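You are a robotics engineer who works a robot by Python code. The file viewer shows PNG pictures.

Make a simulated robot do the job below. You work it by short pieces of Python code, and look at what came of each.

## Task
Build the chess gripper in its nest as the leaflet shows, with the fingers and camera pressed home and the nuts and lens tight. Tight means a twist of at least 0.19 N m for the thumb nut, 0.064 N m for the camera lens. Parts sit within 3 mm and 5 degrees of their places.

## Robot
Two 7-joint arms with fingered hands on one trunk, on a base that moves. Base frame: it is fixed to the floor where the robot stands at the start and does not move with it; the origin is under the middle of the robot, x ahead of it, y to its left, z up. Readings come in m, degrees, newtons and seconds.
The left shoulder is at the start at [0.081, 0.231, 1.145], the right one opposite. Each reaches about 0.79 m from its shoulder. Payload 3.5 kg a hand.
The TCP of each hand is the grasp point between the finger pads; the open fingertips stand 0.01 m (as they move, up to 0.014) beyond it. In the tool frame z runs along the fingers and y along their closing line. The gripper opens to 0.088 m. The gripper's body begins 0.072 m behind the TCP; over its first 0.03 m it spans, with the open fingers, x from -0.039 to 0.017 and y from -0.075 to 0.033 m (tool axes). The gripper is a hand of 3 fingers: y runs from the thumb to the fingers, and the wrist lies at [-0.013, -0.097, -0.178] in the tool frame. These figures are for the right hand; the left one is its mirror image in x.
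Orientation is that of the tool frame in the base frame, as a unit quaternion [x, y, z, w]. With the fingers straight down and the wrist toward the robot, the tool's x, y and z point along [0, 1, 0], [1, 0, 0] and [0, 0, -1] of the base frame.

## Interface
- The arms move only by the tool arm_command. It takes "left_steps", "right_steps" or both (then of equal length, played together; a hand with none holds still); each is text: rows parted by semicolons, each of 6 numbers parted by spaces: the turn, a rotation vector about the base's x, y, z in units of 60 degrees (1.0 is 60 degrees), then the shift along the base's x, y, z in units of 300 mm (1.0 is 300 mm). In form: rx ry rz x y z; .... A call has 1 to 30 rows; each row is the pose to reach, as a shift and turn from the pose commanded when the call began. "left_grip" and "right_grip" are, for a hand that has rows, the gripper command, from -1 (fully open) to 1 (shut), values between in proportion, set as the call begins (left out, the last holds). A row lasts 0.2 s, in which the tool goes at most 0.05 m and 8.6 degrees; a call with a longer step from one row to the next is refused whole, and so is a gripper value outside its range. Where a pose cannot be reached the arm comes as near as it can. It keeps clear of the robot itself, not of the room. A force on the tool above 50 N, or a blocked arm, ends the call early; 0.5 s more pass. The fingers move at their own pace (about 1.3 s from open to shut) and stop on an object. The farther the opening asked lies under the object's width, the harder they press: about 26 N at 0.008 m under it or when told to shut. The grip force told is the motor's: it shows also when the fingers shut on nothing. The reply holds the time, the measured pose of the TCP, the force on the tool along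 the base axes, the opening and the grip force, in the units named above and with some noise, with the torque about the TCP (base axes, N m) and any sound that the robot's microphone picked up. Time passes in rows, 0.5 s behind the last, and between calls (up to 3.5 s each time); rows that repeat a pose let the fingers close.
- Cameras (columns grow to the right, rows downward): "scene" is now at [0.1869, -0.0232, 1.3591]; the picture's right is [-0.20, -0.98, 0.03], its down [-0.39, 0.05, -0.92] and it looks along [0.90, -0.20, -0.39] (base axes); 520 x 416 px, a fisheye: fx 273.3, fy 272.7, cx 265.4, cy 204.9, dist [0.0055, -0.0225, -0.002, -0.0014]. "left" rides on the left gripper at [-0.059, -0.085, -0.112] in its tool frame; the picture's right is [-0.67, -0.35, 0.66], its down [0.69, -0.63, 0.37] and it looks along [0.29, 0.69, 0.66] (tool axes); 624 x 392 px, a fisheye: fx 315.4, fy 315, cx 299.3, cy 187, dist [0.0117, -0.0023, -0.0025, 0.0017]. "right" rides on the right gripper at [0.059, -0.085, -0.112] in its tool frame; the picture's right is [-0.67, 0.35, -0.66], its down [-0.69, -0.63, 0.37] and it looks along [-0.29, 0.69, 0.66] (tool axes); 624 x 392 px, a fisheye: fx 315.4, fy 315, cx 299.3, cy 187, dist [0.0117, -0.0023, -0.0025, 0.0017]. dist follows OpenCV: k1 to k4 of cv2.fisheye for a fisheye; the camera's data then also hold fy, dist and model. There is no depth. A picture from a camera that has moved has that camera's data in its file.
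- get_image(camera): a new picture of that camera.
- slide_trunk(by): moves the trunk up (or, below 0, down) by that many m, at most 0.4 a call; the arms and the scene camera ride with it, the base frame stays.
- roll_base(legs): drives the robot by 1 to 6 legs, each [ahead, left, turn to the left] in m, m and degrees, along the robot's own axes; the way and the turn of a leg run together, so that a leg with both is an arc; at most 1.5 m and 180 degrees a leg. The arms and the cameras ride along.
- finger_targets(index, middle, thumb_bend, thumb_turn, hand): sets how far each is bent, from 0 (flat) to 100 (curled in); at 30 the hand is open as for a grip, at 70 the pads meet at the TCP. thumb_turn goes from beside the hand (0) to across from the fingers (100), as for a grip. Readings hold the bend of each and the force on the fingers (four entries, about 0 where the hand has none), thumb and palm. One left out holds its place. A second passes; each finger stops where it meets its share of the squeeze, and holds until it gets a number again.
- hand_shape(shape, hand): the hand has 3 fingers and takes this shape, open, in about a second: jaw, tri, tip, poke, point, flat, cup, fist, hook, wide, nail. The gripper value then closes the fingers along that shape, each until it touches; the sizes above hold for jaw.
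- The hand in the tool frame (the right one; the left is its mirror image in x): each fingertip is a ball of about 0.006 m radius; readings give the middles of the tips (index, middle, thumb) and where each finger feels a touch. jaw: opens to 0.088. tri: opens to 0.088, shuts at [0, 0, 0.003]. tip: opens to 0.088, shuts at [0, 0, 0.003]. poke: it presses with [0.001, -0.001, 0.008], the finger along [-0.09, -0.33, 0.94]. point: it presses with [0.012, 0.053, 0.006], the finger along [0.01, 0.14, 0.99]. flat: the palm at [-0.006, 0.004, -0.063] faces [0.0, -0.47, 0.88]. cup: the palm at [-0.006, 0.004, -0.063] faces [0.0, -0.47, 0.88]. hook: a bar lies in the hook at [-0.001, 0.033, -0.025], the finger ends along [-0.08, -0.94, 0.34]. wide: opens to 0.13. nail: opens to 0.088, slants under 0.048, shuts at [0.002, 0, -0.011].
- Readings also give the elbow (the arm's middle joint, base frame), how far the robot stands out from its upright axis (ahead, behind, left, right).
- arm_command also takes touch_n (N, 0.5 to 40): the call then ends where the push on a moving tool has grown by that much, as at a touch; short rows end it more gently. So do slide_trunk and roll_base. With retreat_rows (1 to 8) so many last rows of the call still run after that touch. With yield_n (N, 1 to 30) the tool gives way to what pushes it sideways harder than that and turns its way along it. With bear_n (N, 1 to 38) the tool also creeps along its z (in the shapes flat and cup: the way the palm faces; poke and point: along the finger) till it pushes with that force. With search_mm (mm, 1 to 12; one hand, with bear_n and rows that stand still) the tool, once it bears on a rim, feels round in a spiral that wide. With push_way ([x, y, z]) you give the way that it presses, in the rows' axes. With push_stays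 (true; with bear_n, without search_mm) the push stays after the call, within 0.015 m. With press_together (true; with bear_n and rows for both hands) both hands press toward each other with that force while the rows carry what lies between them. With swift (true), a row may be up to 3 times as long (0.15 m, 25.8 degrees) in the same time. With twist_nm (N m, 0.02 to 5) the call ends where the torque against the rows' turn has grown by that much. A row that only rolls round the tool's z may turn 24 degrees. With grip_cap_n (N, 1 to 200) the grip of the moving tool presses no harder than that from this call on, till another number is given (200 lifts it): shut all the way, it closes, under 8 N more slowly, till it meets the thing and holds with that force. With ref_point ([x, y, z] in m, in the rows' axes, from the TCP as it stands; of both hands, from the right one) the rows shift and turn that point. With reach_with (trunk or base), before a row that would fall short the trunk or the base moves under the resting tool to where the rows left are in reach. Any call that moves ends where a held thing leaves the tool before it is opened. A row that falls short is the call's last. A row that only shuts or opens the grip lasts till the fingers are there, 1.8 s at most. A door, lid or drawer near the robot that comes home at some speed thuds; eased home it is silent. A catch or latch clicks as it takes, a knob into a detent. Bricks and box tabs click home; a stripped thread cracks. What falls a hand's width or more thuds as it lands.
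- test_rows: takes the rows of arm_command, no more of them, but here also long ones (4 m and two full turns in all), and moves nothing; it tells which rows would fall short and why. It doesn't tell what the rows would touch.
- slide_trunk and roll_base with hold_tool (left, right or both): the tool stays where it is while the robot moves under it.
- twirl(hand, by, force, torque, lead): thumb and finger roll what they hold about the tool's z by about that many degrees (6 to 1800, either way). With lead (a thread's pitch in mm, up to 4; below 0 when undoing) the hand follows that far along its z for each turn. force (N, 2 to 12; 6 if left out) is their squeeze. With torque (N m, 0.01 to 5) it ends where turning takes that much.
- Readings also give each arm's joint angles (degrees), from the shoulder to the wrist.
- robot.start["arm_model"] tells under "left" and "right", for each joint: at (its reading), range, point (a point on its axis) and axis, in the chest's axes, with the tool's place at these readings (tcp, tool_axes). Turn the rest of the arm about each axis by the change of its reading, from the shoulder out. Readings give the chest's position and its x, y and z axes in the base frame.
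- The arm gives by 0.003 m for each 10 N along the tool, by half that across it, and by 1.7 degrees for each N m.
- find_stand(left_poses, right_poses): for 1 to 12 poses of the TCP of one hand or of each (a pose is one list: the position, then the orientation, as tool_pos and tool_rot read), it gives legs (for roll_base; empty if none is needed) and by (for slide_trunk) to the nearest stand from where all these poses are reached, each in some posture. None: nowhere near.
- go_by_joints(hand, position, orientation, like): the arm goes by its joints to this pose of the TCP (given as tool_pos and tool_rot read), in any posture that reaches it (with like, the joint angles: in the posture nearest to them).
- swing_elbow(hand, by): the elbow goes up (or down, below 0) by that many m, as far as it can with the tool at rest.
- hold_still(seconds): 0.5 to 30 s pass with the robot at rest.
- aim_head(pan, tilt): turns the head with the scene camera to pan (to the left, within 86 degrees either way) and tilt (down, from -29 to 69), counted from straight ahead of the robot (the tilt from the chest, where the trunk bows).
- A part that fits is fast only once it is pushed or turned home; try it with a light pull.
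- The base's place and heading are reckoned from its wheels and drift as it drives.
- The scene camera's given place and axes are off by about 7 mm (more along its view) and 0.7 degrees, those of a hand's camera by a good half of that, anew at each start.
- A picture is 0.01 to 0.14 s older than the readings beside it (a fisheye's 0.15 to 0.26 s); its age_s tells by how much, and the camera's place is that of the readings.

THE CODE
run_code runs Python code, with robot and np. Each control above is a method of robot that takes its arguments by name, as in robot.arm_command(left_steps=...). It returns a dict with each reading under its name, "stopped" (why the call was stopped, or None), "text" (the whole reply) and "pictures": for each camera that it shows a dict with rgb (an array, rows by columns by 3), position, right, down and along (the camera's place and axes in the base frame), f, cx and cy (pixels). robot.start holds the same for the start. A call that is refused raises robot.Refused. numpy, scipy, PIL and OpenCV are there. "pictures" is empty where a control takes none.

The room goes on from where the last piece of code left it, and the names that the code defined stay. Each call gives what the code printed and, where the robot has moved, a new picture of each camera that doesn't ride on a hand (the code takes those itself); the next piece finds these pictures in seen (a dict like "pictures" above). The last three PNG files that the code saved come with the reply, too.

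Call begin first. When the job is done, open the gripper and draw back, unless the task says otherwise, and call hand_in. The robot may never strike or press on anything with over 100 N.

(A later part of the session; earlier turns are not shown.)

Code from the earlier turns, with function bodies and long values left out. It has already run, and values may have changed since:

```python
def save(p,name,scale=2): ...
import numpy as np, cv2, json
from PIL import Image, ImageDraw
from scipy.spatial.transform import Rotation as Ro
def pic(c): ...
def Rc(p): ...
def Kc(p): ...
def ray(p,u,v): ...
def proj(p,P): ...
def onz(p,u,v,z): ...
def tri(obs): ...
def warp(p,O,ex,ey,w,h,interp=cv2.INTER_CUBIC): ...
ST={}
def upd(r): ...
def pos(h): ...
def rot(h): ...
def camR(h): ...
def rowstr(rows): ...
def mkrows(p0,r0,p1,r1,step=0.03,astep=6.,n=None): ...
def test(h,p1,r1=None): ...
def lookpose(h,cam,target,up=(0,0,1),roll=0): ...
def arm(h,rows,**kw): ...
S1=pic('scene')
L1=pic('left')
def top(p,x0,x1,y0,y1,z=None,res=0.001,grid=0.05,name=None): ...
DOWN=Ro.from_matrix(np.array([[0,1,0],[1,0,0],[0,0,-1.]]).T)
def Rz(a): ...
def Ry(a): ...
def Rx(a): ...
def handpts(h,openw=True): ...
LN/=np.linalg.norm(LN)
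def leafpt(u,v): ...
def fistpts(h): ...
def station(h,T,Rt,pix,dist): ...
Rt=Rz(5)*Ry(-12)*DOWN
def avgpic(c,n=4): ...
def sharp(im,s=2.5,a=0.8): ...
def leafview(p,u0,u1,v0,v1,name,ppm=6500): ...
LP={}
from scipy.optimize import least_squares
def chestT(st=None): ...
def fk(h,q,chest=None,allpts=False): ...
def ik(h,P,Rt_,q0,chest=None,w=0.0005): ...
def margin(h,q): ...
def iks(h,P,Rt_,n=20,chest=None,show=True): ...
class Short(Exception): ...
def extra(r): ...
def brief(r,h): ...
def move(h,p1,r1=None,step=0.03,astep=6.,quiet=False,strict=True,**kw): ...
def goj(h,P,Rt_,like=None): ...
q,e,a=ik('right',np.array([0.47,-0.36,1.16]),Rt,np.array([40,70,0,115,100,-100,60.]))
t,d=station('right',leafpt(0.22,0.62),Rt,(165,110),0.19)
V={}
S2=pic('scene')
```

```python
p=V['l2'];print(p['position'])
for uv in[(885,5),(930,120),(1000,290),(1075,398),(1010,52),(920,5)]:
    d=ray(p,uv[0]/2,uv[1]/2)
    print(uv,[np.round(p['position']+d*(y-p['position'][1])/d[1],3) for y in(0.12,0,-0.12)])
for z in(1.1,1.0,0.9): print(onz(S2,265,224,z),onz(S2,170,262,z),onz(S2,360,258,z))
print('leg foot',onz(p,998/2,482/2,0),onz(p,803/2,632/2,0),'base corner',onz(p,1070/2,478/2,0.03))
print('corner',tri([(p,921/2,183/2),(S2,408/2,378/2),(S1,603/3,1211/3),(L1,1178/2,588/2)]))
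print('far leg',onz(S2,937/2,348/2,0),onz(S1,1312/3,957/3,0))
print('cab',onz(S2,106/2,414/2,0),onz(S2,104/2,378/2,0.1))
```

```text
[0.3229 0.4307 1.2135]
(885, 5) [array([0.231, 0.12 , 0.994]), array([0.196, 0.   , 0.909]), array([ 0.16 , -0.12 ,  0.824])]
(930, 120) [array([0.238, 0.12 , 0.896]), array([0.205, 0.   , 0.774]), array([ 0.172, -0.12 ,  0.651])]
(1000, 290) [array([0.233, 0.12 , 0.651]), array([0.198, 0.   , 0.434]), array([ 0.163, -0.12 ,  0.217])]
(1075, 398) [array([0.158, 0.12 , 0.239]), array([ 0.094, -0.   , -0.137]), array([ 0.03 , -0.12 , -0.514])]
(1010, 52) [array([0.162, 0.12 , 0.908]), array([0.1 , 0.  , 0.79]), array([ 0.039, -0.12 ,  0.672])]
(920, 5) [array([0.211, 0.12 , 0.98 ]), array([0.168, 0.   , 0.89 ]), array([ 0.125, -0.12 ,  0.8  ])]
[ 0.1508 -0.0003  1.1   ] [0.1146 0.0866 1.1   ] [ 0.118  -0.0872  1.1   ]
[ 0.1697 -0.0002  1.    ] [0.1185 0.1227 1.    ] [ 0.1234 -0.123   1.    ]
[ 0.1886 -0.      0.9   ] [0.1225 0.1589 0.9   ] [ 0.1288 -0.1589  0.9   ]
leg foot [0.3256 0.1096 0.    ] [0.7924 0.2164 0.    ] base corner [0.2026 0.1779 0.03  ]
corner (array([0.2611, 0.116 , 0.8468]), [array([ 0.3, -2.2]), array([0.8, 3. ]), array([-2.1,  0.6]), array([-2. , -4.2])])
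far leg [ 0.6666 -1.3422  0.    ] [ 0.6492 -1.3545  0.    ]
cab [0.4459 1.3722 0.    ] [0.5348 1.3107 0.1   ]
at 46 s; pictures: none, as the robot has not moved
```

```python
move('left',[0.30,0.38,1.15],Rz(-20)*DOWN)
move('right',[0.42,-0.36,1.17],Rz(15)*DOWN)
upd(robot.aim_head(pan=0,tilt=50))
r=upd(robot.roll_base(legs=[[0,-0.25,0],[0,0,12.7],[0,-0.128,0],[0.10,0,0]])); print(r['text'])
S3=pic('scene'); save(S3,'a.png',3)
V['r3']=avgpic('right'); save(V['r3'],'b.png')
```

```text
l t 48.8 pos [0.2999, 0.3792, 1.1496] F [-0.6, -0.4, 0.0] M [0.04, -0.02, 0.01] w 0.0879 ff 0.0 q [81, 142, -62, 135, 143, -61, 9] stop None
   err mm [-0.1 -0.8 -0.4] deg 0.59
r t 50.1 pos [0.4201, -0.3592, 1.1703] F [-0.3, -0.1, -0.4] M [0.02, -0.02, 0.0] w 0.0002 ff 0.0 q [34, 85, 11, 115, 126, -110, 57] stop None
   err mm [0.1 0.8 0.3] deg 0.38
time_s: 56.1
left_tool_pos: [0.3341, 0.077, 1.1494]
left_tool_rot: [0.751, 0.66, 0.003, 0.001]
left_contact_force: [-0.4, -0.1, -0.1]
left_moment: [-0.03, -0.06, 0.06]
left_gripper_width: 0.0879
left_finger_force: 0.0
left_shape: jaw
left_bend: [30.0, 30.0, 30.0, 97.0]
left_finger forces: [0.0, 0.0, 0.0, 0.1, 0.0, 0.0]
left_fingertips: [[-0.0055, 0.0493, 0.0014], [0.0087, 0.0508, 0.0029], [-0.0004, -0.0503, 0.0012]]
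left_joint angles: [81.0, 142.9, -63.0, 135.1, 143.9, -61.6, 9.2]
left_elbow: [-0.0522, 0.0853, 1.3133]
right_tool_pos: [0.6137, -0.6156, 1.1705]
right_tool_rot: [0.516, 0.857, -0.002, 0.001]
right_contact_force: [0.5, -0.3, 0.5]
right_moment: [0.02, 0.03, 0.03]
right_gripper_width: 0.0002
right_finger_force: 0.1
right_shape: fist
right_bend: [100.0, 100.0, 86.0, 85.0]
right_finger forces: [0.0, 0.0, 0.1, 0.0, 0.0, 0.0]
right_fingertips: [[0.0046, -0.0045, -0.0481], [-0.0077, -0.0066, -0.0487], [0.0155, 0.0147, -0.0161]]
right_joint angles: [34.4, 85.7, 11.6, 115.9, 126.5, -110.8, 57.7]
right_elbow: [0.3769, -0.8434, 1.1774]
trunk travel left (down, up): [-0.252, 0.203]
robot x, y, heading: [0.1212, -0.3586, 12.7]
stands out: [0.46, 0.261, 0.544, 0.6]
chest position: [0.13, -0.3581, 1.1753]
chest axes: [[0.9689, 0.2205, -0.1126], [-0.2219, 0.9751, 0.0002], [0.1098, 0.0248, 0.9936]]
head pan, tilt: [-0.1, 50.1]
at 56 s; pictures: scene, a.png, b.png
```

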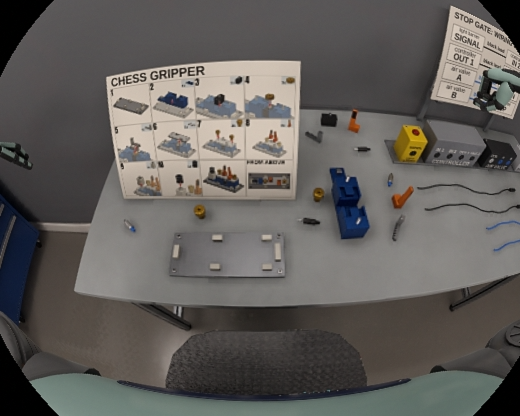

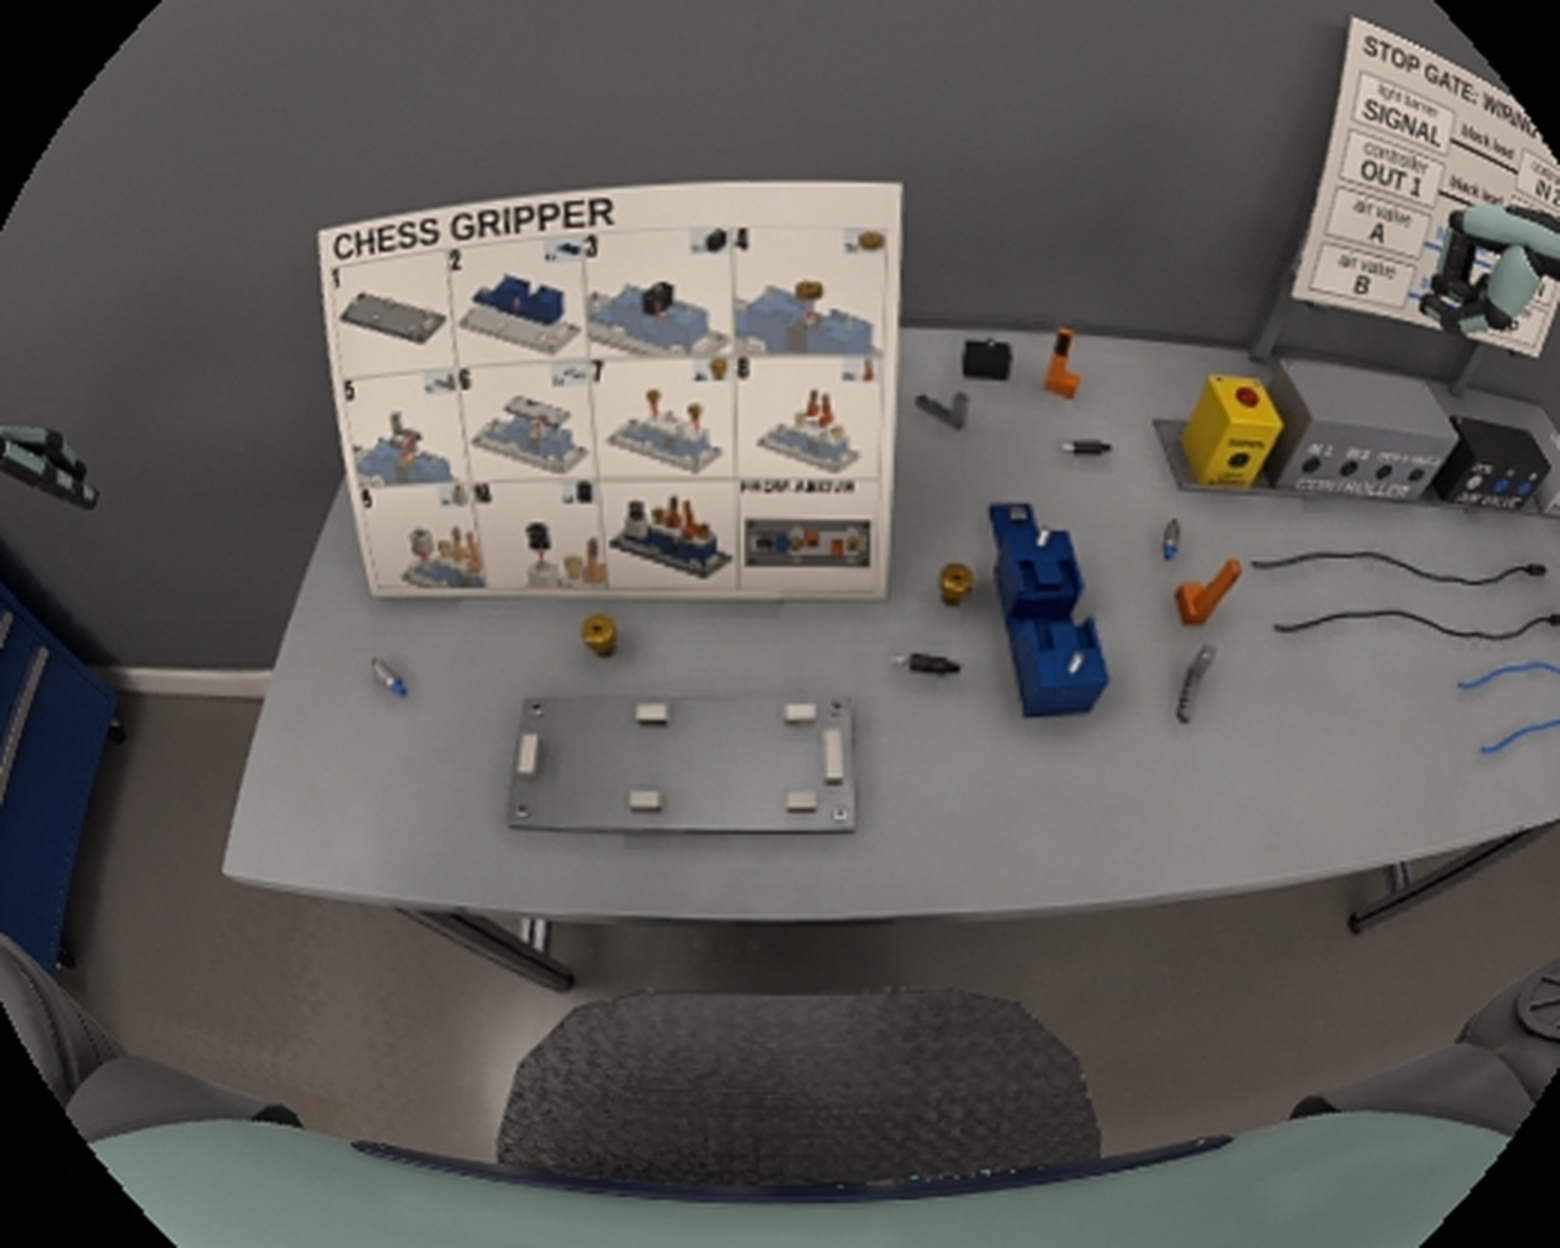

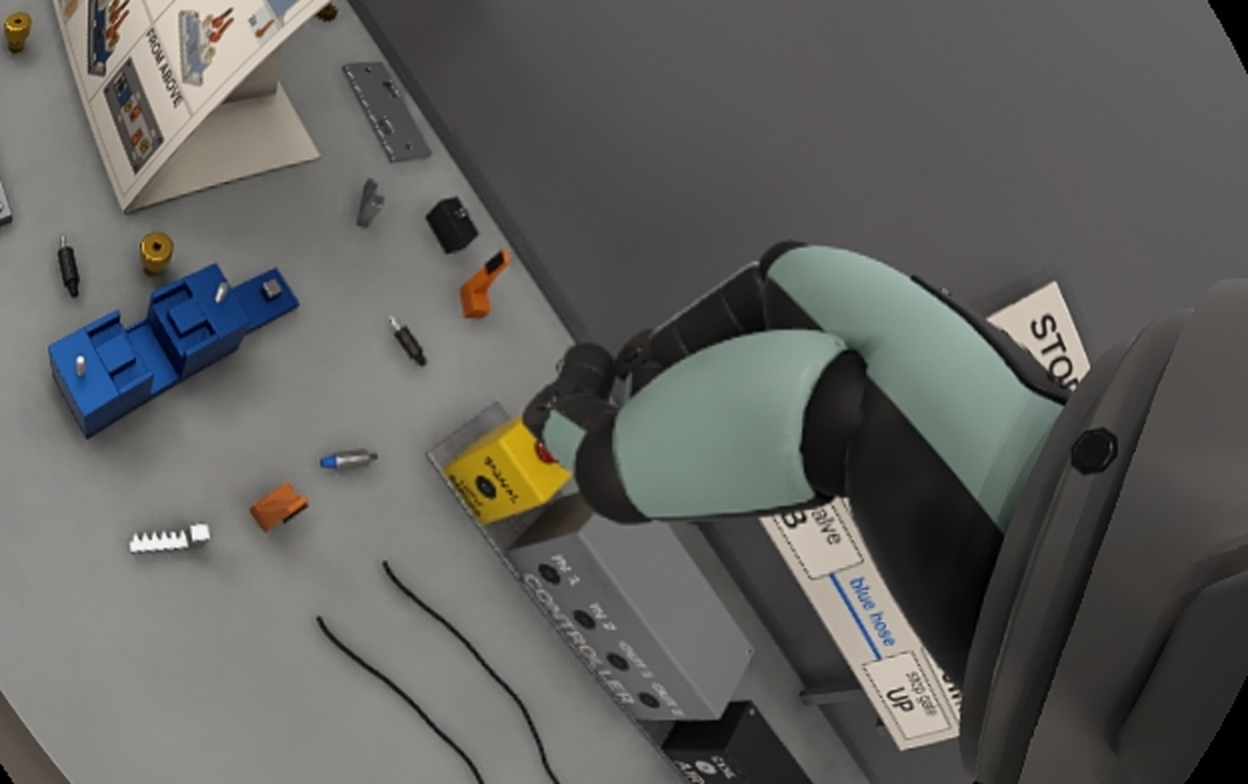

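```python
FR={'o':np.array([0.259,0.116,0.]),'yaw':12.3}
def FRr(): return Rz(FR['yaw'])
def toT(P): return FRr().inv().apply(np.asarray(P,float)-FR['o'])
def toB(P): return FRr().apply(np.asarray(P,float))+FR['o']
def pos(h): return toT(ST[h+'_tool_pos'])
def rot(h): return FRr().inv()*Ro.from_quat(ST[h+'_tool_rot'])
def convpic(p):
    q=dict(p); q['position']=toT(p['position'])
    for k in('right','down','along'): q[k]=FRr().inv().apply(p[k])
    return q
def pic(c): return convpic(robot.get_image(camera=c)['pictures'][c])
def chestT(st=None):
    st=ST if st is None else st
    return toT(st['chest position']),FRr().inv().as_matrix()@np.array(st['chest axes'],float).T
def rowsB(rows):
    R=FRr(); return [np.r_[R.apply(r[:3]),R.apply(r[3:])] for r in rows]
def arm(h,rows,**kw):
    a={h+'_steps':rowstr(rowsB(rows))}
    if 'grip' in kw:
        g=kw.pop('grip')
        if g is not None: a[h+'_grip']=float(g)
    for k in('push_way','ref_point'):
        if k in kw: kw[k]=[float(x) for x in FRr().apply(kw[k])]
    a.update(kw)
    return upd(robot.arm_command(**a))
def test(h,p1,r1=None):
    r1=rot(h) if r1 is None else r1
    rows=mkrows(pos(h),rot(h),p1,r1,0.03,6)
    if len(rows)>30: rows=mkrows(pos(h),rot(h),p1,r1,n=30)
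    r=robot.test_rows(**{h+'_steps':rowstr(rowsB(rows))})
    return r['text'].split('\n')[0]
def goj(h,P,Rt_,like=None):
    kw=dict(hand=h,position=[float(x) for x in toB(P)],orientation=[float(x) for x in (FRr()*Rt_).as_quat()])
    if like is not None: kw['like']=[float(x) for x in like]
    r=upd(robot.go_by_joints(**kw)); brief(r,h); return r
def force(r,h): return FRr().inv().apply(r.get(h+'_mean force',r[h+'_contact_force']))
def ypr(h): return np.round((rot(h)*DOWN.inv()).as_euler('ZYX',degrees=True),1)
def brief(r,h):
    print(h[0],'t',r.get('time_s'),'pos',np.round(pos(h),4),'ypr',ypr(h),'F',np.round(force(r,h),1),'M',np.round(FRr().inv().apply(r[h+'_moment']),2),'w',r[h+'_gripper_width'],'ff',r[h+'_finger_force'],'q',[int(x) for x in r[h+'_joint angles']],'stop',r['stopped'])
    for l in extra(r): print('    >',l)
def robT():
    x,y,a=ST['robot x, y, heading']; return np.r_[toT([x,y,0])[:2],a-FR['yaw']]
for k in V: V[k]=convpic(V[k])
S1T,S3T=convpic(S1),convpic(S3)
print(robT(),pos('right'),ypr('right'),pos('left'),ypr('left'))
top(S3T,-0.05,0.65,-1.1,0.05,res=0.0008,name='a.png')
for P,y in[([0.42,-0.68,1.12],45),([0.46,-0.62,1.14],55)]:
    print(test('right',P,Rz(y)*DOWN)); o=iks('right',np.array(P),Rz(y)*DOWN,n=10)
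```

```text
[-0.2357 -0.4344  0.4   ] [ 0.1907 -0.7904  1.1705] [15.6  0.1 -0.2] [ 0.0651 -0.0541  1.1494] [-19.7  -0.3   0.2]
every row is in reach
54 [  78.   43.  -18.   56.  104. -109.    8.] [ 0.1092 -0.791   1.1625]
44 [106.  59. -96.  57. -67.  68. 128.] [ 0.0798 -0.8174  1.2846]
37 [  77.   29.   10.   55.   86. -127.   10.] [ 0.1234 -0.739   1.1364]
31 [ 94.  58. -69.  56. 133. -79.  -4.] [ 0.0867 -0.8255  1.243 ]
28 [ 101.    5.   84.   57.    7. -128.  -27.] [ 0.1311 -0.6108  1.206 ]
25 [  85.   13.   44.   56.   55. -139.    0.] [ 0.1336 -0.6662  1.1469]
6 [ 79.  22.  23.  56. 158. 133.  90.] [ 0.1284 -0.7123  1.1347]
right hand would fall short: row 11 (row 11: the arm is stretched; short by 0.005 m and 1.0 degrees; the last pose is in reach with the trunk moved by -0.05 m; with reach_with the robot looks for a place from which the rows are in reach)
9 [106.  32. -89.  11. -73.  92.  99.] [ 0.1291 -0.6869  1.2571]
9 [ 108.   32. -113.   11.  -48.   90.   97.] [ 0.129  -0.6867  1.2574]
9 [107.  32. -97.  11. -64.  91.  98.] [ 0.1291 -0.6867  1.2571]
9 [103.  22.  53.  11. 141. 105.  88.] [ 0.1291 -0.6871  1.2567]
9 [ 103.   22.   54.   11.   27. -105.  -25.] [ 0.1291 -0.6871  1.2568]
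9 [102.  29. -30.  11. 107. -99. -22.] [ 0.1291 -0.6865  1.2567]
9 [ 101.   27.   -7.   11.   86. -102.  -21.] [ 0.129  -0.6866  1.2569]
9 [ 101.   26.    9.   11.   71. -104.  -22.] [ 0.129  -0.6869  1.257 ]
at 56 s; pictures: scene, a.png
```

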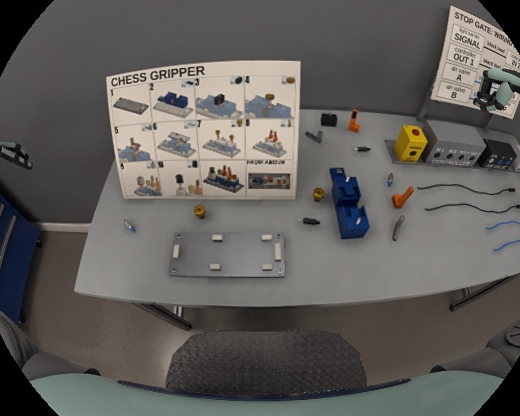

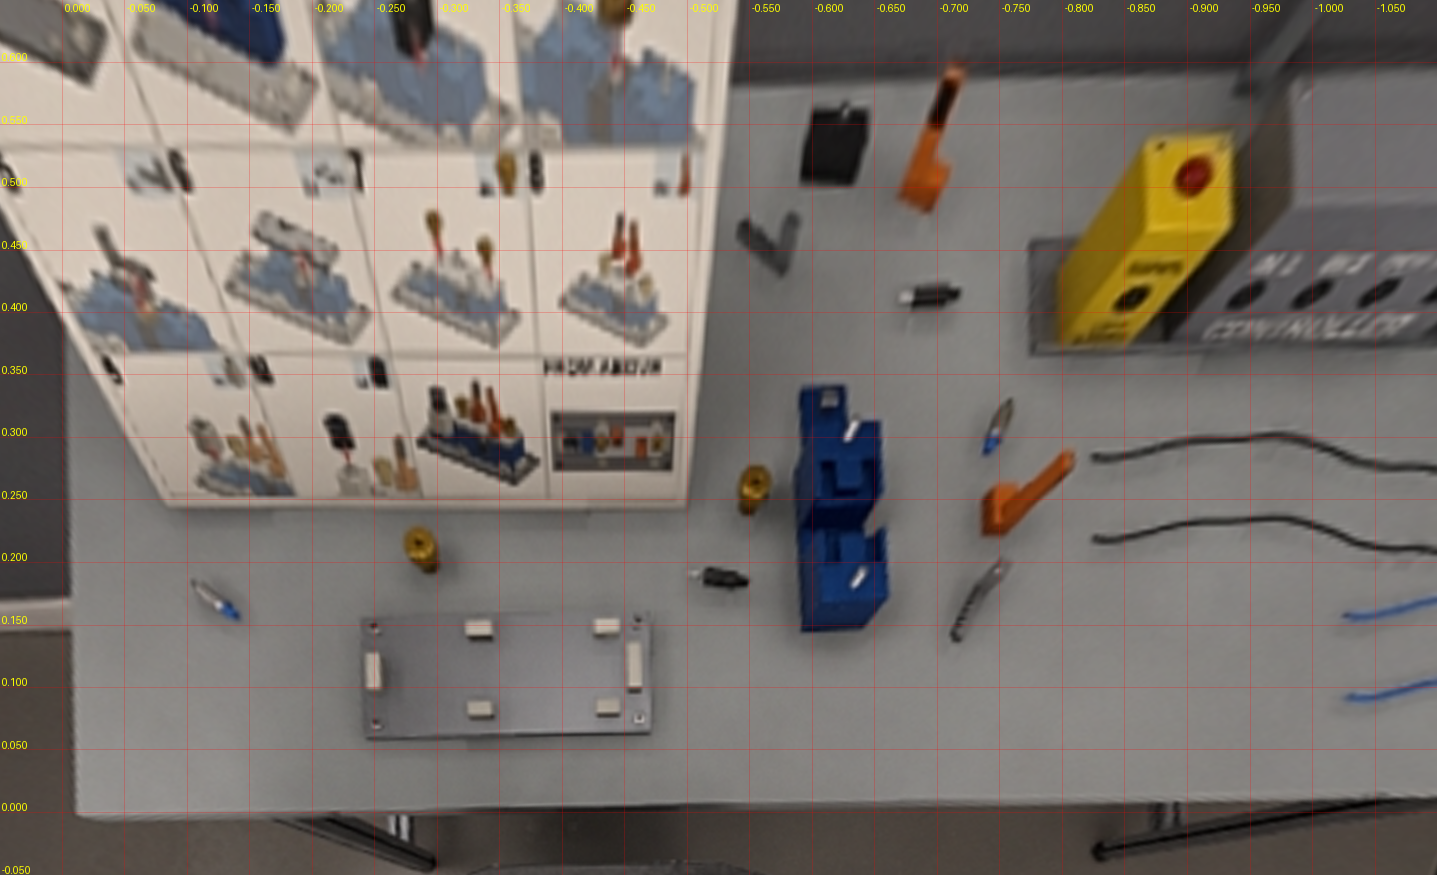

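```python
move('right',[0.42,-0.68,1.12],Rz(45)*DOWN)
upd(robot.hold_still(seconds=0.5))
V['r4']=avgpic('right'); save(V['r4'],'a.png')
print(test('right',[0.48,-0.66,1.06],Rz(45)*Ry(-15)*DOWN))
move('right',[0.48,-0.66,1.06],Rz(45)*Ry(-15)*DOWN)
upd(robot.hold_still(seconds=0.5))
V['r5']=avgpic('right'); save(V['r5'],'b.png')
top(V['r5'],0.2,0.65,-0.8,0.05,res=0.0006,name='c.png')
```

```text
r t 59.0 pos [ 0.4213 -0.6797  1.1203] ypr [45.1 -0.4 -0. ] F [ 0.9 -0.3  0.2] M [-0.02  0.    0.01] w 0.0002 ff 0.0 q [77, 42, -16, 56, 103, -109, 8] stop None
   err mm [1.3 0.3 0.3] deg 0.37
every row is in reach
r t 61.5 pos [ 0.4779 -0.6594  1.0589] ypr [ 44.9 -14.6  -0. ] F [ 0.4 -0.2  0.3] M [-0.02  0.    0.  ] w 0.0002 ff 0.0 q [73, 34, -10, 45, 93, -84, -15] stop None
   err mm [-2.1  0.6 -1.1] deg 0.4
at 62 s; pictures: scene, a.png, b.png, c.png
```

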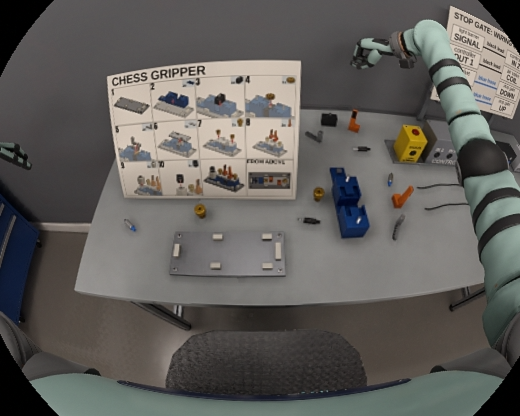

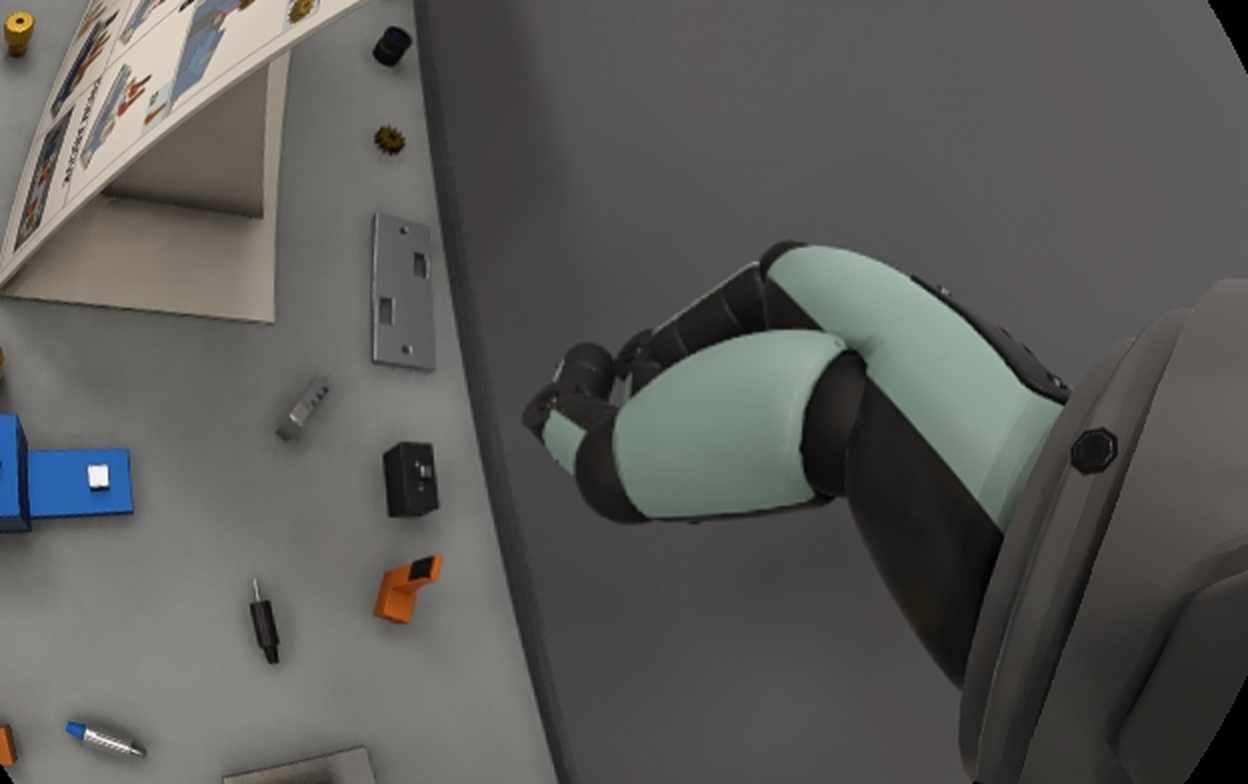

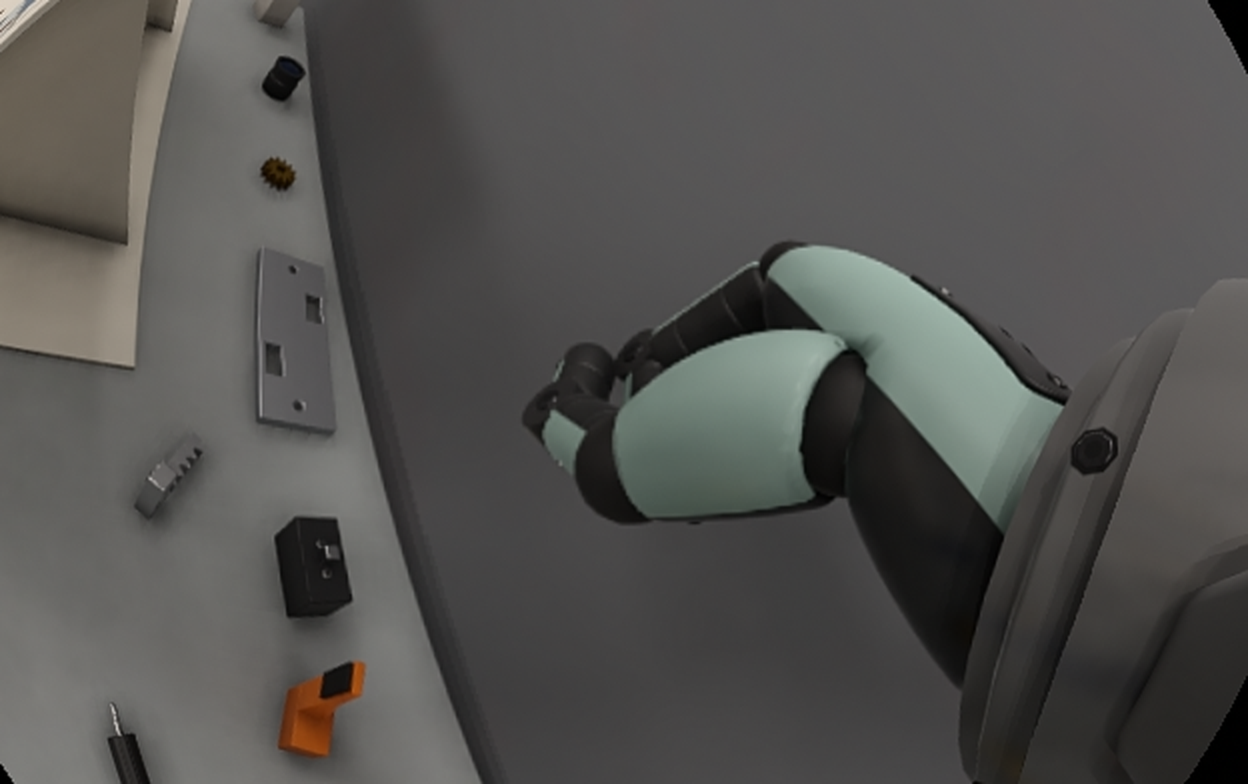

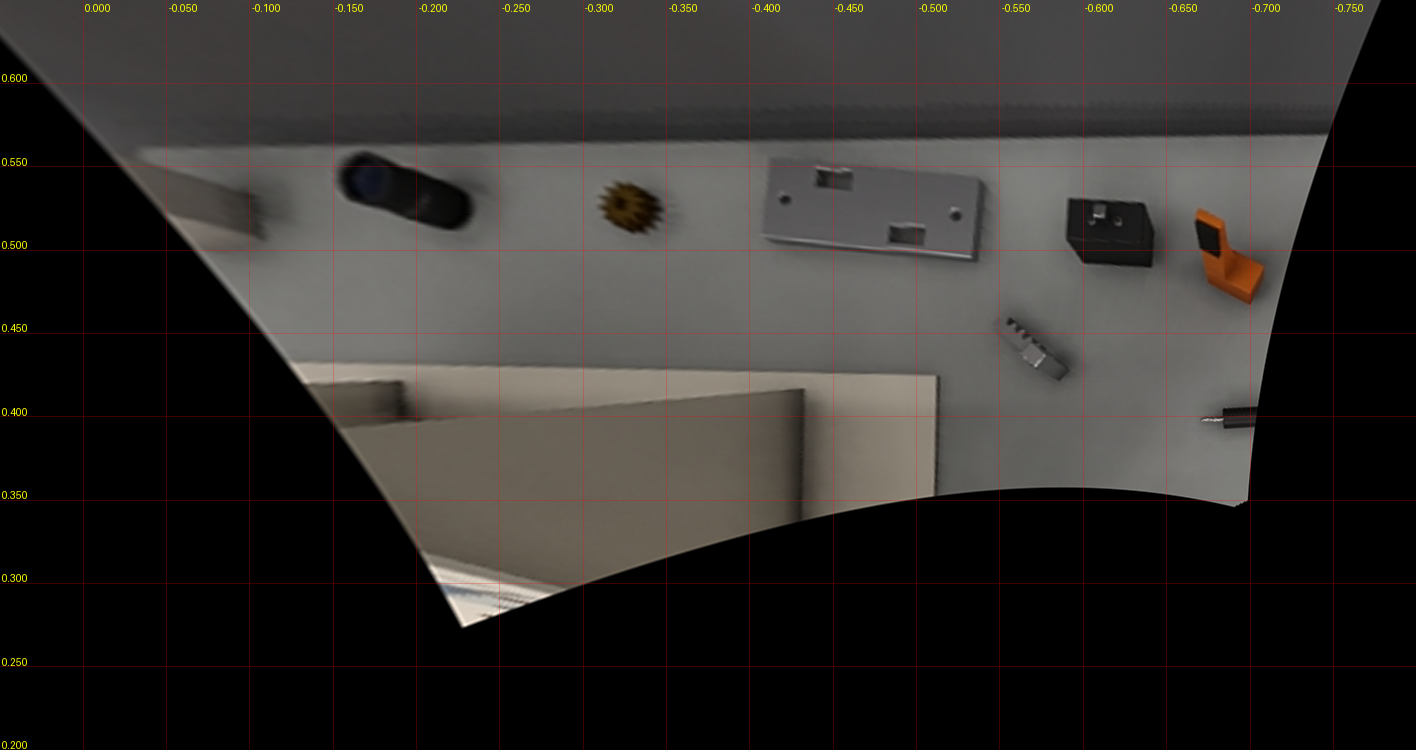

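```python
A=np.array([0.240,-0.090,0.862]);B=np.array([0.236,-0.505,0.862]);C=np.array([0.390,-0.092,1.120])
LX=(B-A);LY=(A-C);LN=np.cross(LY,LX);LN/=np.linalg.norm(LN);print(LN)
move('right',[0.36,-0.70,1.13],Rz(30)*DOWN)
move('right',[0.18,-0.62,1.13],Rz(15)*DOWN)
rs=[robot.hold_still(seconds=0.5) for i in range(8)]
P=np.array([r['right_tool_pos'] for r in rs]);print(P.std(0),P)
print([r['right_tool_rot'] for r in rs])
upd(rs[-1])
plan=[]
for (yaw,pit,rol,u,v,dist) in [(0,0,0,.75,.6,.27),(25,0,0,.75,.6,.27),(50,0,0,.7,.7,.30),(45,-25,0,.7,.6,.27),(20,-25,20,.7,.6,.25),(0,-30,0,.7,.6,.25),(-25,-20,0,.85,.6,.28),(-30,0,0,.85,.6,.28),(0,0,-20,.75,.6,.27),(20,10,-15,.75,.7,.25),(10,-10,25,.75,.6,.25),(5,-12,0,.75,.6,.21)]:
    Rq=Rz(yaw)*Ry(pit)*Rx(rol)*DOWN
    t,d=station('right',leafpt(u,v),Rq,(165,130),dist)
    Pp=t+Rq.apply(fistpts('right'))
    q,e,a=ik('right',t,Rq,np.array(ST['right_joint angles']))
    print((yaw,pit,rol),t,round(d@LN,2),'clear',round(((Pp-A)@LN).min(),3),round(Pp[:,2].min(),3),np.round(q),round(e,4),test('right',t,Rq)[:90])
    plan.append((t,Rq))
```

```text
[-0.8644  0.0083  0.5027]
r t 63.5 pos [ 0.3611 -0.6999  1.131 ] ypr [29.9 -0.2  0.1] F [-0.5  0.2  0. ] M [ 0.01 -0.03  0.01] w 0.0002 ff 0.1 q [67, 53, -16, 84, 105, -111, 36] stop None
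   err mm [1.1 0.1 1. ] deg 0.25
r t 65.3 pos [ 0.1793 -0.6202  1.1317] ypr [15.   0.1 -0.2] F [ 1.1  0.5 -0.2] M [-0.02  0.   -0.01] w 0.0002 ff 0.1 q [69, 72, -28, 133, 115, -114, 95] stop None
   err mm [-0.7 -0.2  1.7] deg 0.26
[0.0001 0.     0.0001] [[ 0.5663 -0.453   1.1314]
 [ 0.5666 -0.4529  1.1312]
 [ 0.5667 -0.4529  1.1312]
 [ 0.5667 -0.4529  1.1312]
 [ 0.5667 -0.4529  1.1313]
 [ 0.5667 -0.4529  1.1313]
 [ 0.5666 -0.4529  1.1313]
 [ 0.5666 -0.4529  1.1313]]
[[0.519, 0.855, -0.003, 0.001], [0.519, 0.855, -0.003, 0.001], [0.519, 0.855, -0.003, 0.001], [0.519, 0.855, -0.003, 0.001], [0.519, 0.855, -0.003, 0.001], [0.519, 0.855, -0.003, 0.001], [0.519, 0.855, -0.003, 0.001], [0.519, 0.855, -0.003, 0.001]]
(0, 0, 0) [ 0.223  -0.4985  1.0682] -0.91 clear 0.088 1.076 [  96.   52.  -70.  122.   99. -109.  126.] 0.0 every row is in reach
(25, 0, 0) [ 0.2707 -0.5207  1.0682] -0.81 clear 0.041 1.076 [ 77.  53. -50. 112.  93. -96.  77.] 0.0 every row is in reach
(50, 0, 0) [ 0.3003 -0.516   1.0663] -0.63 clear 0.016 1.074 [ 79.  53. -52.  99. 104. -80.  34.] 0.0 every row is in reach
(45, -25, 0) [ 0.2872 -0.5277  1.0273] -0.68 clear 0.018 1.016 [ 51.  57. -39. 117.  69. -52.  36.] 0.0 every row is in reach
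(20, -25, 20) [ 0.2647 -0.5185  0.984 ] -0.74 clear 0.01 0.965 [ 43.  56. -43. 123.  44. -51.  74.] 0.0 every row is in reach
(0, -30, 0) [ 0.1998 -0.475   1.0095] -0.98 clear 0.095 0.994 [  64.   34.  -67.  135.   57. -146.  142.] 0.0 every row is in reach
(-25, -20, 0) [ 0.1528 -0.4844  1.0421] -0.97 clear 0.142 1.035 [ 168.    5. -133.  128.  107.  -56.  170.] 0.0038 right hand would fall short: row 7, 8 (row 7: joint 7 at its end (1 is at the shoulder); s
(-30, 0, 0) [ 0.1785 -0.4883  1.0762] -0.9 clear 0.127 1.084 [ 126.   43.  -98.  121.  119. -106.  165.] 0.0 every row is in reach
(0, 0, -20) [ 0.223  -0.4574  1.095 ] -0.91 clear 0.099 1.096 [ 121.   36.  -91.  107.  115. -113.  125.] 0.0 every row is in reach
(20, 10, -15) [ 0.2653 -0.4802  1.0569] -0.83 clear 0.04 1.053 [  95.   41.  -69.  102.  102. -111.   90.] 0.0 every row is in reach
(10, -10, 25) [ 0.2511 -0.5337  0.9931] -0.79 clear 0.021 0.983 [ 47.  57. -39. 124.  64. -70.  87.] 0.0 every row is in reach
(5, -12, 0) [ 0.2556 -0.4941  1.0112] -0.96 clear 0.036 1.01 [  74.   46.  -62.  123.   70. -110.  118.] 0.0 every row is in reach
at 69 s; pictures: scene
```

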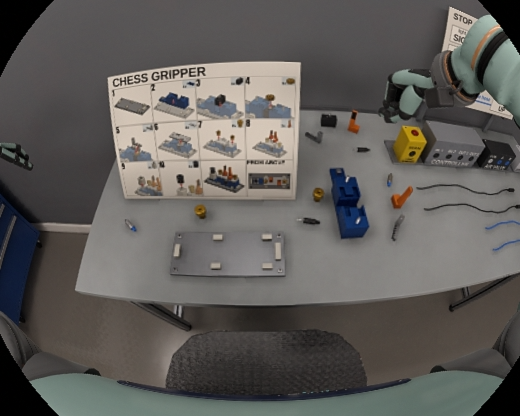

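```python
def snap(c,n=4,wait=0.5):
    if wait: upd(robot.hold_still(seconds=wait))
    return avgpic(c,n)
CAL=[]
order=[0,1,2,3,4,10,11,5,7,8,9]
for i in order:
    t,Rq=plan[i]
    Pp=t+Rq.apply(fistpts('right')); c=((Pp-A)@LN).min()
    if c<0.045: t=t+LN*(0.045-c)
    try: move('right',t,Rq,quiet=True,step=0.02,astep=5)
    except Short: print('short',i)
    CAL.append(snap('right',3,1.0))
print(ST['right_joint angles'])
W=[cv2.resize(p['rgb'],(468,294)) for p in CAL]+[np.zeros((294,468,3),np.uint8)]
Image.fromarray(np.vstack([np.hstack(W[i*3:i*3+3]) for i in range(4)])).save('a.png')
```

```text
r t 91.9 pos [ 0.1907 -0.4805  1.0392] ypr [-14.1 -15.9   2.2] F [-0.6 -0.3  0. ] M [-0.04  0.02 -0.01] w 0.0002 ff 0.1 q [37, -11, -30, 129, 35, -165, 102] stop None
    > right hand out of reach, approached as far as the arm can: row 5 (row 5: the arm would meet the robot's body; short by 0.007 m and 4.0 degrees)
   err mm [ 12.2   7.9 -37. ] deg 22.79
short 7
r t 93.1 pos [ 0.1893 -0.4804  1.0385] ypr [-14.1 -16.1   2. ] F [ 0.9 -0.2  0.1] M [ 0.03  0.03 -0.02] w 0.0002 ff 0.0 q [37, -11, -30, 129, 35, -165, 102] stop None
    > right hand out of reach, approached as far as the arm can: row 1 (row 1: the arm would meet the robot's body; short by 0.012 m and 5.0 degrees)
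   err mm [-33.7 -22.9 -56.5] deg 29.13
short 8
r t 94.5 pos [ 0.1928 -0.48    1.039 ] ypr [-13.4 -15.5   1.4] F [ 0.2  0.1 -0.4] M [-0.01  0.   -0.03] w 0.0002 ff 0.0 q [38, -11, -29, 128, 35, -165, 101] stop None
    > right hand out of reach, approached as far as the arm can: row 1 (row 1: the arm would meet the robot's body; short by 0.005 m and 3.0 degrees)
   err mm [-68.6   0.2 -20.2] deg 44.16
short 9
[38.2, -11.7, -29.5, 128.6, 35.4, -165.1, 101.3]
at 96 s; pictures: scene, a.png
```

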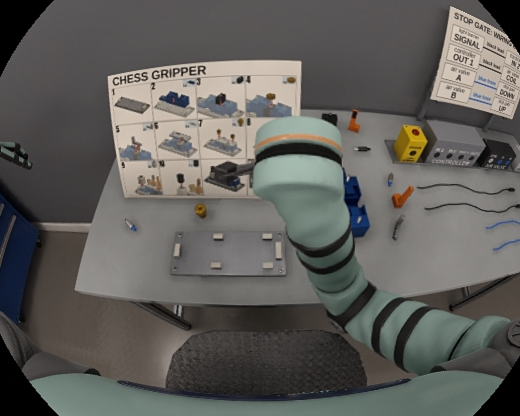

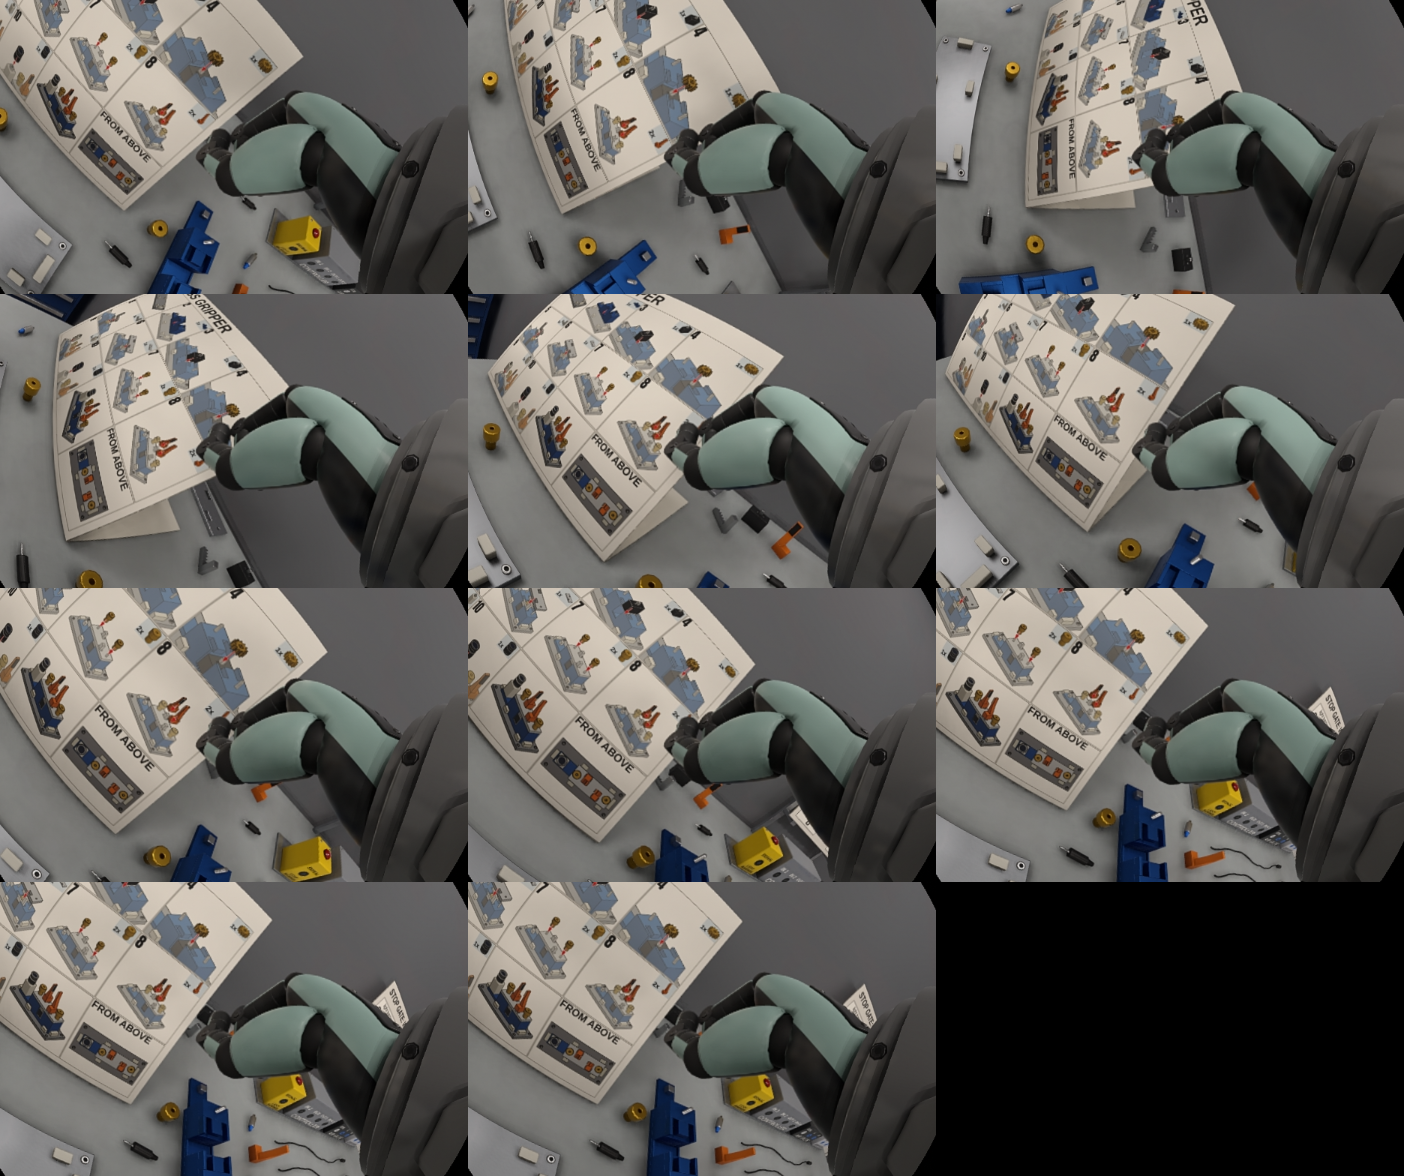

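```python
print(toT(ST['right_elbow']))
r=upd(robot.swing_elbow(hand='right',by=0.15)); brief(r,'right'); print(toT(ST['right_elbow']))
for i in [8,9]:
    t,Rq=plan[i]
    try: move('right',t,Rq,step=0.02,astep=5)
    except Short: print('short',i)
    CAL.append(snap('right',3,1.0))
def matchleaf(ps,ref,u0=0.0,u1=1.0,ppm=2000,maskfn=None):
    w=int((u1-u0)*0.415*ppm);h=int(0.298*ppm)
    O=leafpt(u0,0);ex=LX*(u1-u0)/w;ey=LY/h
    def rect(p):
        q=dict(p); m=np.full(p['rgb'].shape[:2],255,np.uint8); m[:3]=0;m[-3:]=0;m[:,:3]=0;m[:,-3:]=0
        if maskfn is not None: m=maskfn(p,m)
        g=cv2.cvtColor(warp(p,O,ex,ey,w,h),cv2.COLOR_RGB2GRAY).astype(np.float32)
        q['rgb']=m; mm=warp(q,O,ex,ey,w,h,cv2.INTER_NEAREST)>0
        return cv2.GaussianBlur(g,(0,0),1.6),mm
    g0,m0=rect(ref); rad=20; S=22
    pts=cv2.goodFeaturesToTrack(g0,150,0.03,22,mask=cv2.erode(m0.astype(np.uint8),np.ones((2*rad+3,)*2),borderValue=0),blockSize=15)[:,0].astype(int)
    obs=[]
    for j,p in enumerate(ps):
        g,m=rect(p)
        g=cv2.copyMakeBorder(g,S,S,S,S,cv2.BORDER_REPLICATE); m=np.pad(m,S)
        for i,(x,y) in enumerate(pts):
            T=g0[y-rad:y+rad+1,x-rad:x+rad+1]; Wn=g[y-rad:y+rad+2*S+1,x-rad:x+rad+2*S+1]
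            if T.shape!=(2*rad+1,)*2: continue
            c=cv2.matchTemplate(Wn,T,cv2.TM_CCOEFF_NORMED); _,mx,_,(a,b)=cv2.minMaxLoc(c)
            if mx<0.9 or min(a,b)<1 or max(a,b)>2*S-1: continue
            if not m[y-rad+b:y+rad+b+1,x-rad+a:x+rad+a+1].all(): continue
            dx=(c[b,a-1]-c[b,a+1])/(2*(c[b,a-1]-2*c[b,a]+c[b,a+1])); dy=(c[b-1,a]-c[b+1,a])/(2*(c[b-1,a]-2*c[b,a]+c[b+1,a]))
            uv=proj(p,O+(x+a-S+dx)*ex+(y+b-S+dy)*ey)
            obs.append((j,i,uv[0],uv[1]))
    return np.array([O+x*ex+y*ey for x,y in pts]),np.array(obs)
def maskR(p,m):
    cv2.fillPoly(m,[np.array([[255,205],[285,160],[390,110],[624,110],[624,392],[470,392],[440,265],[295,270]])],0); return m
X0,OB=matchleaf(CAL,CAL[0],maskfn=maskR)
print(len(X0),np.bincount(OB[:,0].astype(int)))
def applycal(p,x):
    q=dict(p); R=Rc(p); R2=R@Ro.from_rotvec(x[:3]).as_matrix()
    q['position']=p['position']+R@x[3:6]; q['right'],q['down'],q['along']=R2.T
    return q
def BA(ps,X0,OB,fi=False):
    J=OB[:,0].astype(int);I=OB[:,1].astype(int)
    def f(z):
        X=X0+z[9:].reshape(-1,3); r=np.zeros((len(OB),2))
        for j,p in enumerate(ps):
            q=applycal(p,z[:6])
            if fi: q['f']=p['f']*(1+z[6]);q['fy']=p['fy']*(1+z[6]);q['cx']=p['cx']+z[7]*300;q['cy']=p['cy']+z[8]*300
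            k=J==j; r[k]=proj(q,X[I[k]])-OB[k,2:]
        return np.r_[r.ravel(),z[9:]*1.0,z[6:9]*1.0]
    s=least_squares(f,np.zeros(9+X0.size),loss='soft_l1',f_scale=0.3,x_scale=0.001)
    r=s.fun[:2*len(OB)].reshape(-1,2)
    print('rot deg',np.degrees(s.x[:3]),'t mm',s.x[3:6]*1000,'intr',s.x[6:9]*[1,300,300],'rms',np.sqrt((r**2).mean()),'med',np.median(np.abs(r)))
    print([np.round(r[J==j].mean(0),2).tolist() for j in range(len(ps)) if (J==j).any()])
    return s.x[:6],X0+s.x[9:].reshape(-1,3)
xr,XL=BA(CAL,X0,OB)
_=BA(CAL,X0,OB,True)
```

```text
[-0.0204 -0.5786  0.9334]
r t 96.0 pos [ 0.1926 -0.4799  1.039 ] ypr [-13.4 -15.6   1.3] F [0.4 0.2 0.5] M [-0.02  0.   -0.02] w 0.0002 ff 0.0 q [38, -11, -29, 128, 35, -165, 101] stop None
    > right hand out of reach, approached as far as the arm can: row 1
[-0.0204 -0.5786  0.9334]
r t 96.3 pos [ 0.1926 -0.4799  1.039 ] ypr [-13.4 -15.6   1.3] F [-0.2  0.8  0. ] M [-0.03  0.02  0.03] w 0.0002 ff 0.2 q [38, -11, -29, 128, 35, -165, 101] stop None
    > right hand out of reach, approached as far as the arm can: row 1 (row 1: the arm would meet the robot's body; short by 0.011 m and 5.0 degrees)
   err mm [-30.4 -22.5 -56. ] deg 28.14
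short 8
r t 97.6 pos [ 0.1926 -0.4799  1.0391] ypr [-13.4 -15.6   1.3] F [ 0.7 -0.1 -0.5] M [ 0.03 -0.02  0.01] w 0.0002 ff 0.0 q [38, -11, -29, 128, 35, -165, 101] stop None
    > right hand out of reach, approached as far as the arm can: row 1 (row 1: the arm would meet the robot's body; short by 0.009 m and 5.0 degrees)
   err mm [-72.8   0.3 -17.8] deg 44.16
short 9
96 [96 90 85 86 89 95 81 84 84 84 84 84 84]
rot deg [-0.1606 -0.0263  0.335 ] t mm [ 6.9945  4.3125 -4.3977] intr [-0.  0. -0.] rms 0.575104766075486 med 0.36920268445878435
[[-0.16, -0.48], [-0.09, 0.1], [-0.12, 0.55], [0.36, -0.39], [-0.95, 0.62], [0.41, -0.75], [0.6, -0.67], [0.09, -0.06], [0.96, 0.85], [0.85, 0.72], [-0.4, -0.11], [-0.39, 0.01], [-0.38, 0.02]]
rot deg [ 1.0348 -0.2703  0.6547] t mm [ 6.6827  2.9608 -1.1376] intr [-0.0114 -1.7918 -8.1442] rms 0.566496790189693 med 0.35269792950525414
[[-0.14, -0.48], [-0.09, 0.14], [-0.14, 0.49], [0.48, -0.44], [-0.9, 0.54], [0.36, -0.83], [0.44, -0.57], [0.07, -0.03], [0.96, 0.84], [0.85, 0.7], [-0.4, -0.12], [-0.39, 0.0], [-0.38, 0.01]]
at 99 s; pictures: scene
```

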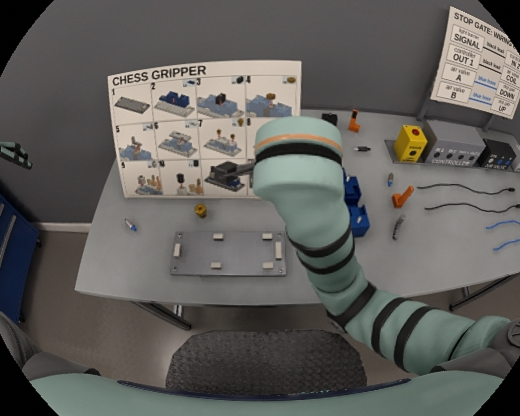

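```python
r=upd(robot.slide_trunk(by=0.10)); brief(r,'right'); print(toT(ST['right_elbow']),ST['chest position'])
for P,Rq in[([0.22,-0.62,1.16],Rz(0)*Ry(-16)*DOWN),([0.25,-0.6,1.16],Rz(10)*Ry(-20)*DOWN)]:
    print(test('right',P,Rq))
o=iks('right',np.array([0.22,-0.62,1.16]),Rz(10)*DOWN,n=15)
```

```text
r t 100.4 pos [ 0.1778 -0.4802  1.1753] ypr [-13.4 -19.7   2.2] F [ 0.6 -0.7  0.4] M [0.02 0.01 0.02] w 0.0002 ff 0.2 q [38, -12, -28, 128, 34, -164, 99] stop None
    > the right hand was carried 0.014 m aside
[-0.0294 -0.5745  1.051 ] [0.1043, -0.3619, 1.2761]
every row is in reach
every row is in reach
21 [  47.   44.  -17.  123.   98. -135.   92.] [ 0.0159 -0.8403  1.1539]
21 [  48.   49.  -21.  123.   97. -127.   90.] [ 0.0134 -0.8573  1.1751]
20 [  55.   61.  -33.  124.   95. -110.   89.] [ 0.0061 -0.8875  1.2316]
20 [  58.   63.  -37.  124.   94. -107.   88.] [ 0.0041 -0.8922  1.2455]
20 [  59.   64.  -39.  124.   94. -105.   88.] [ 0.0031 -0.8944  1.2528]
20 [  71.   72.  -55.  124. -141.   90. -146.] [-0.0049 -0.903   1.3092]
19 [  89.   77.  -77.  125. -133.   77. -136.] [-0.013  -0.8988  1.3649]
19 [  92.   77.  -82.  125. -132.   74. -134.] [-0.0144 -0.8967  1.375 ]
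at 100 s; pictures: scene
```

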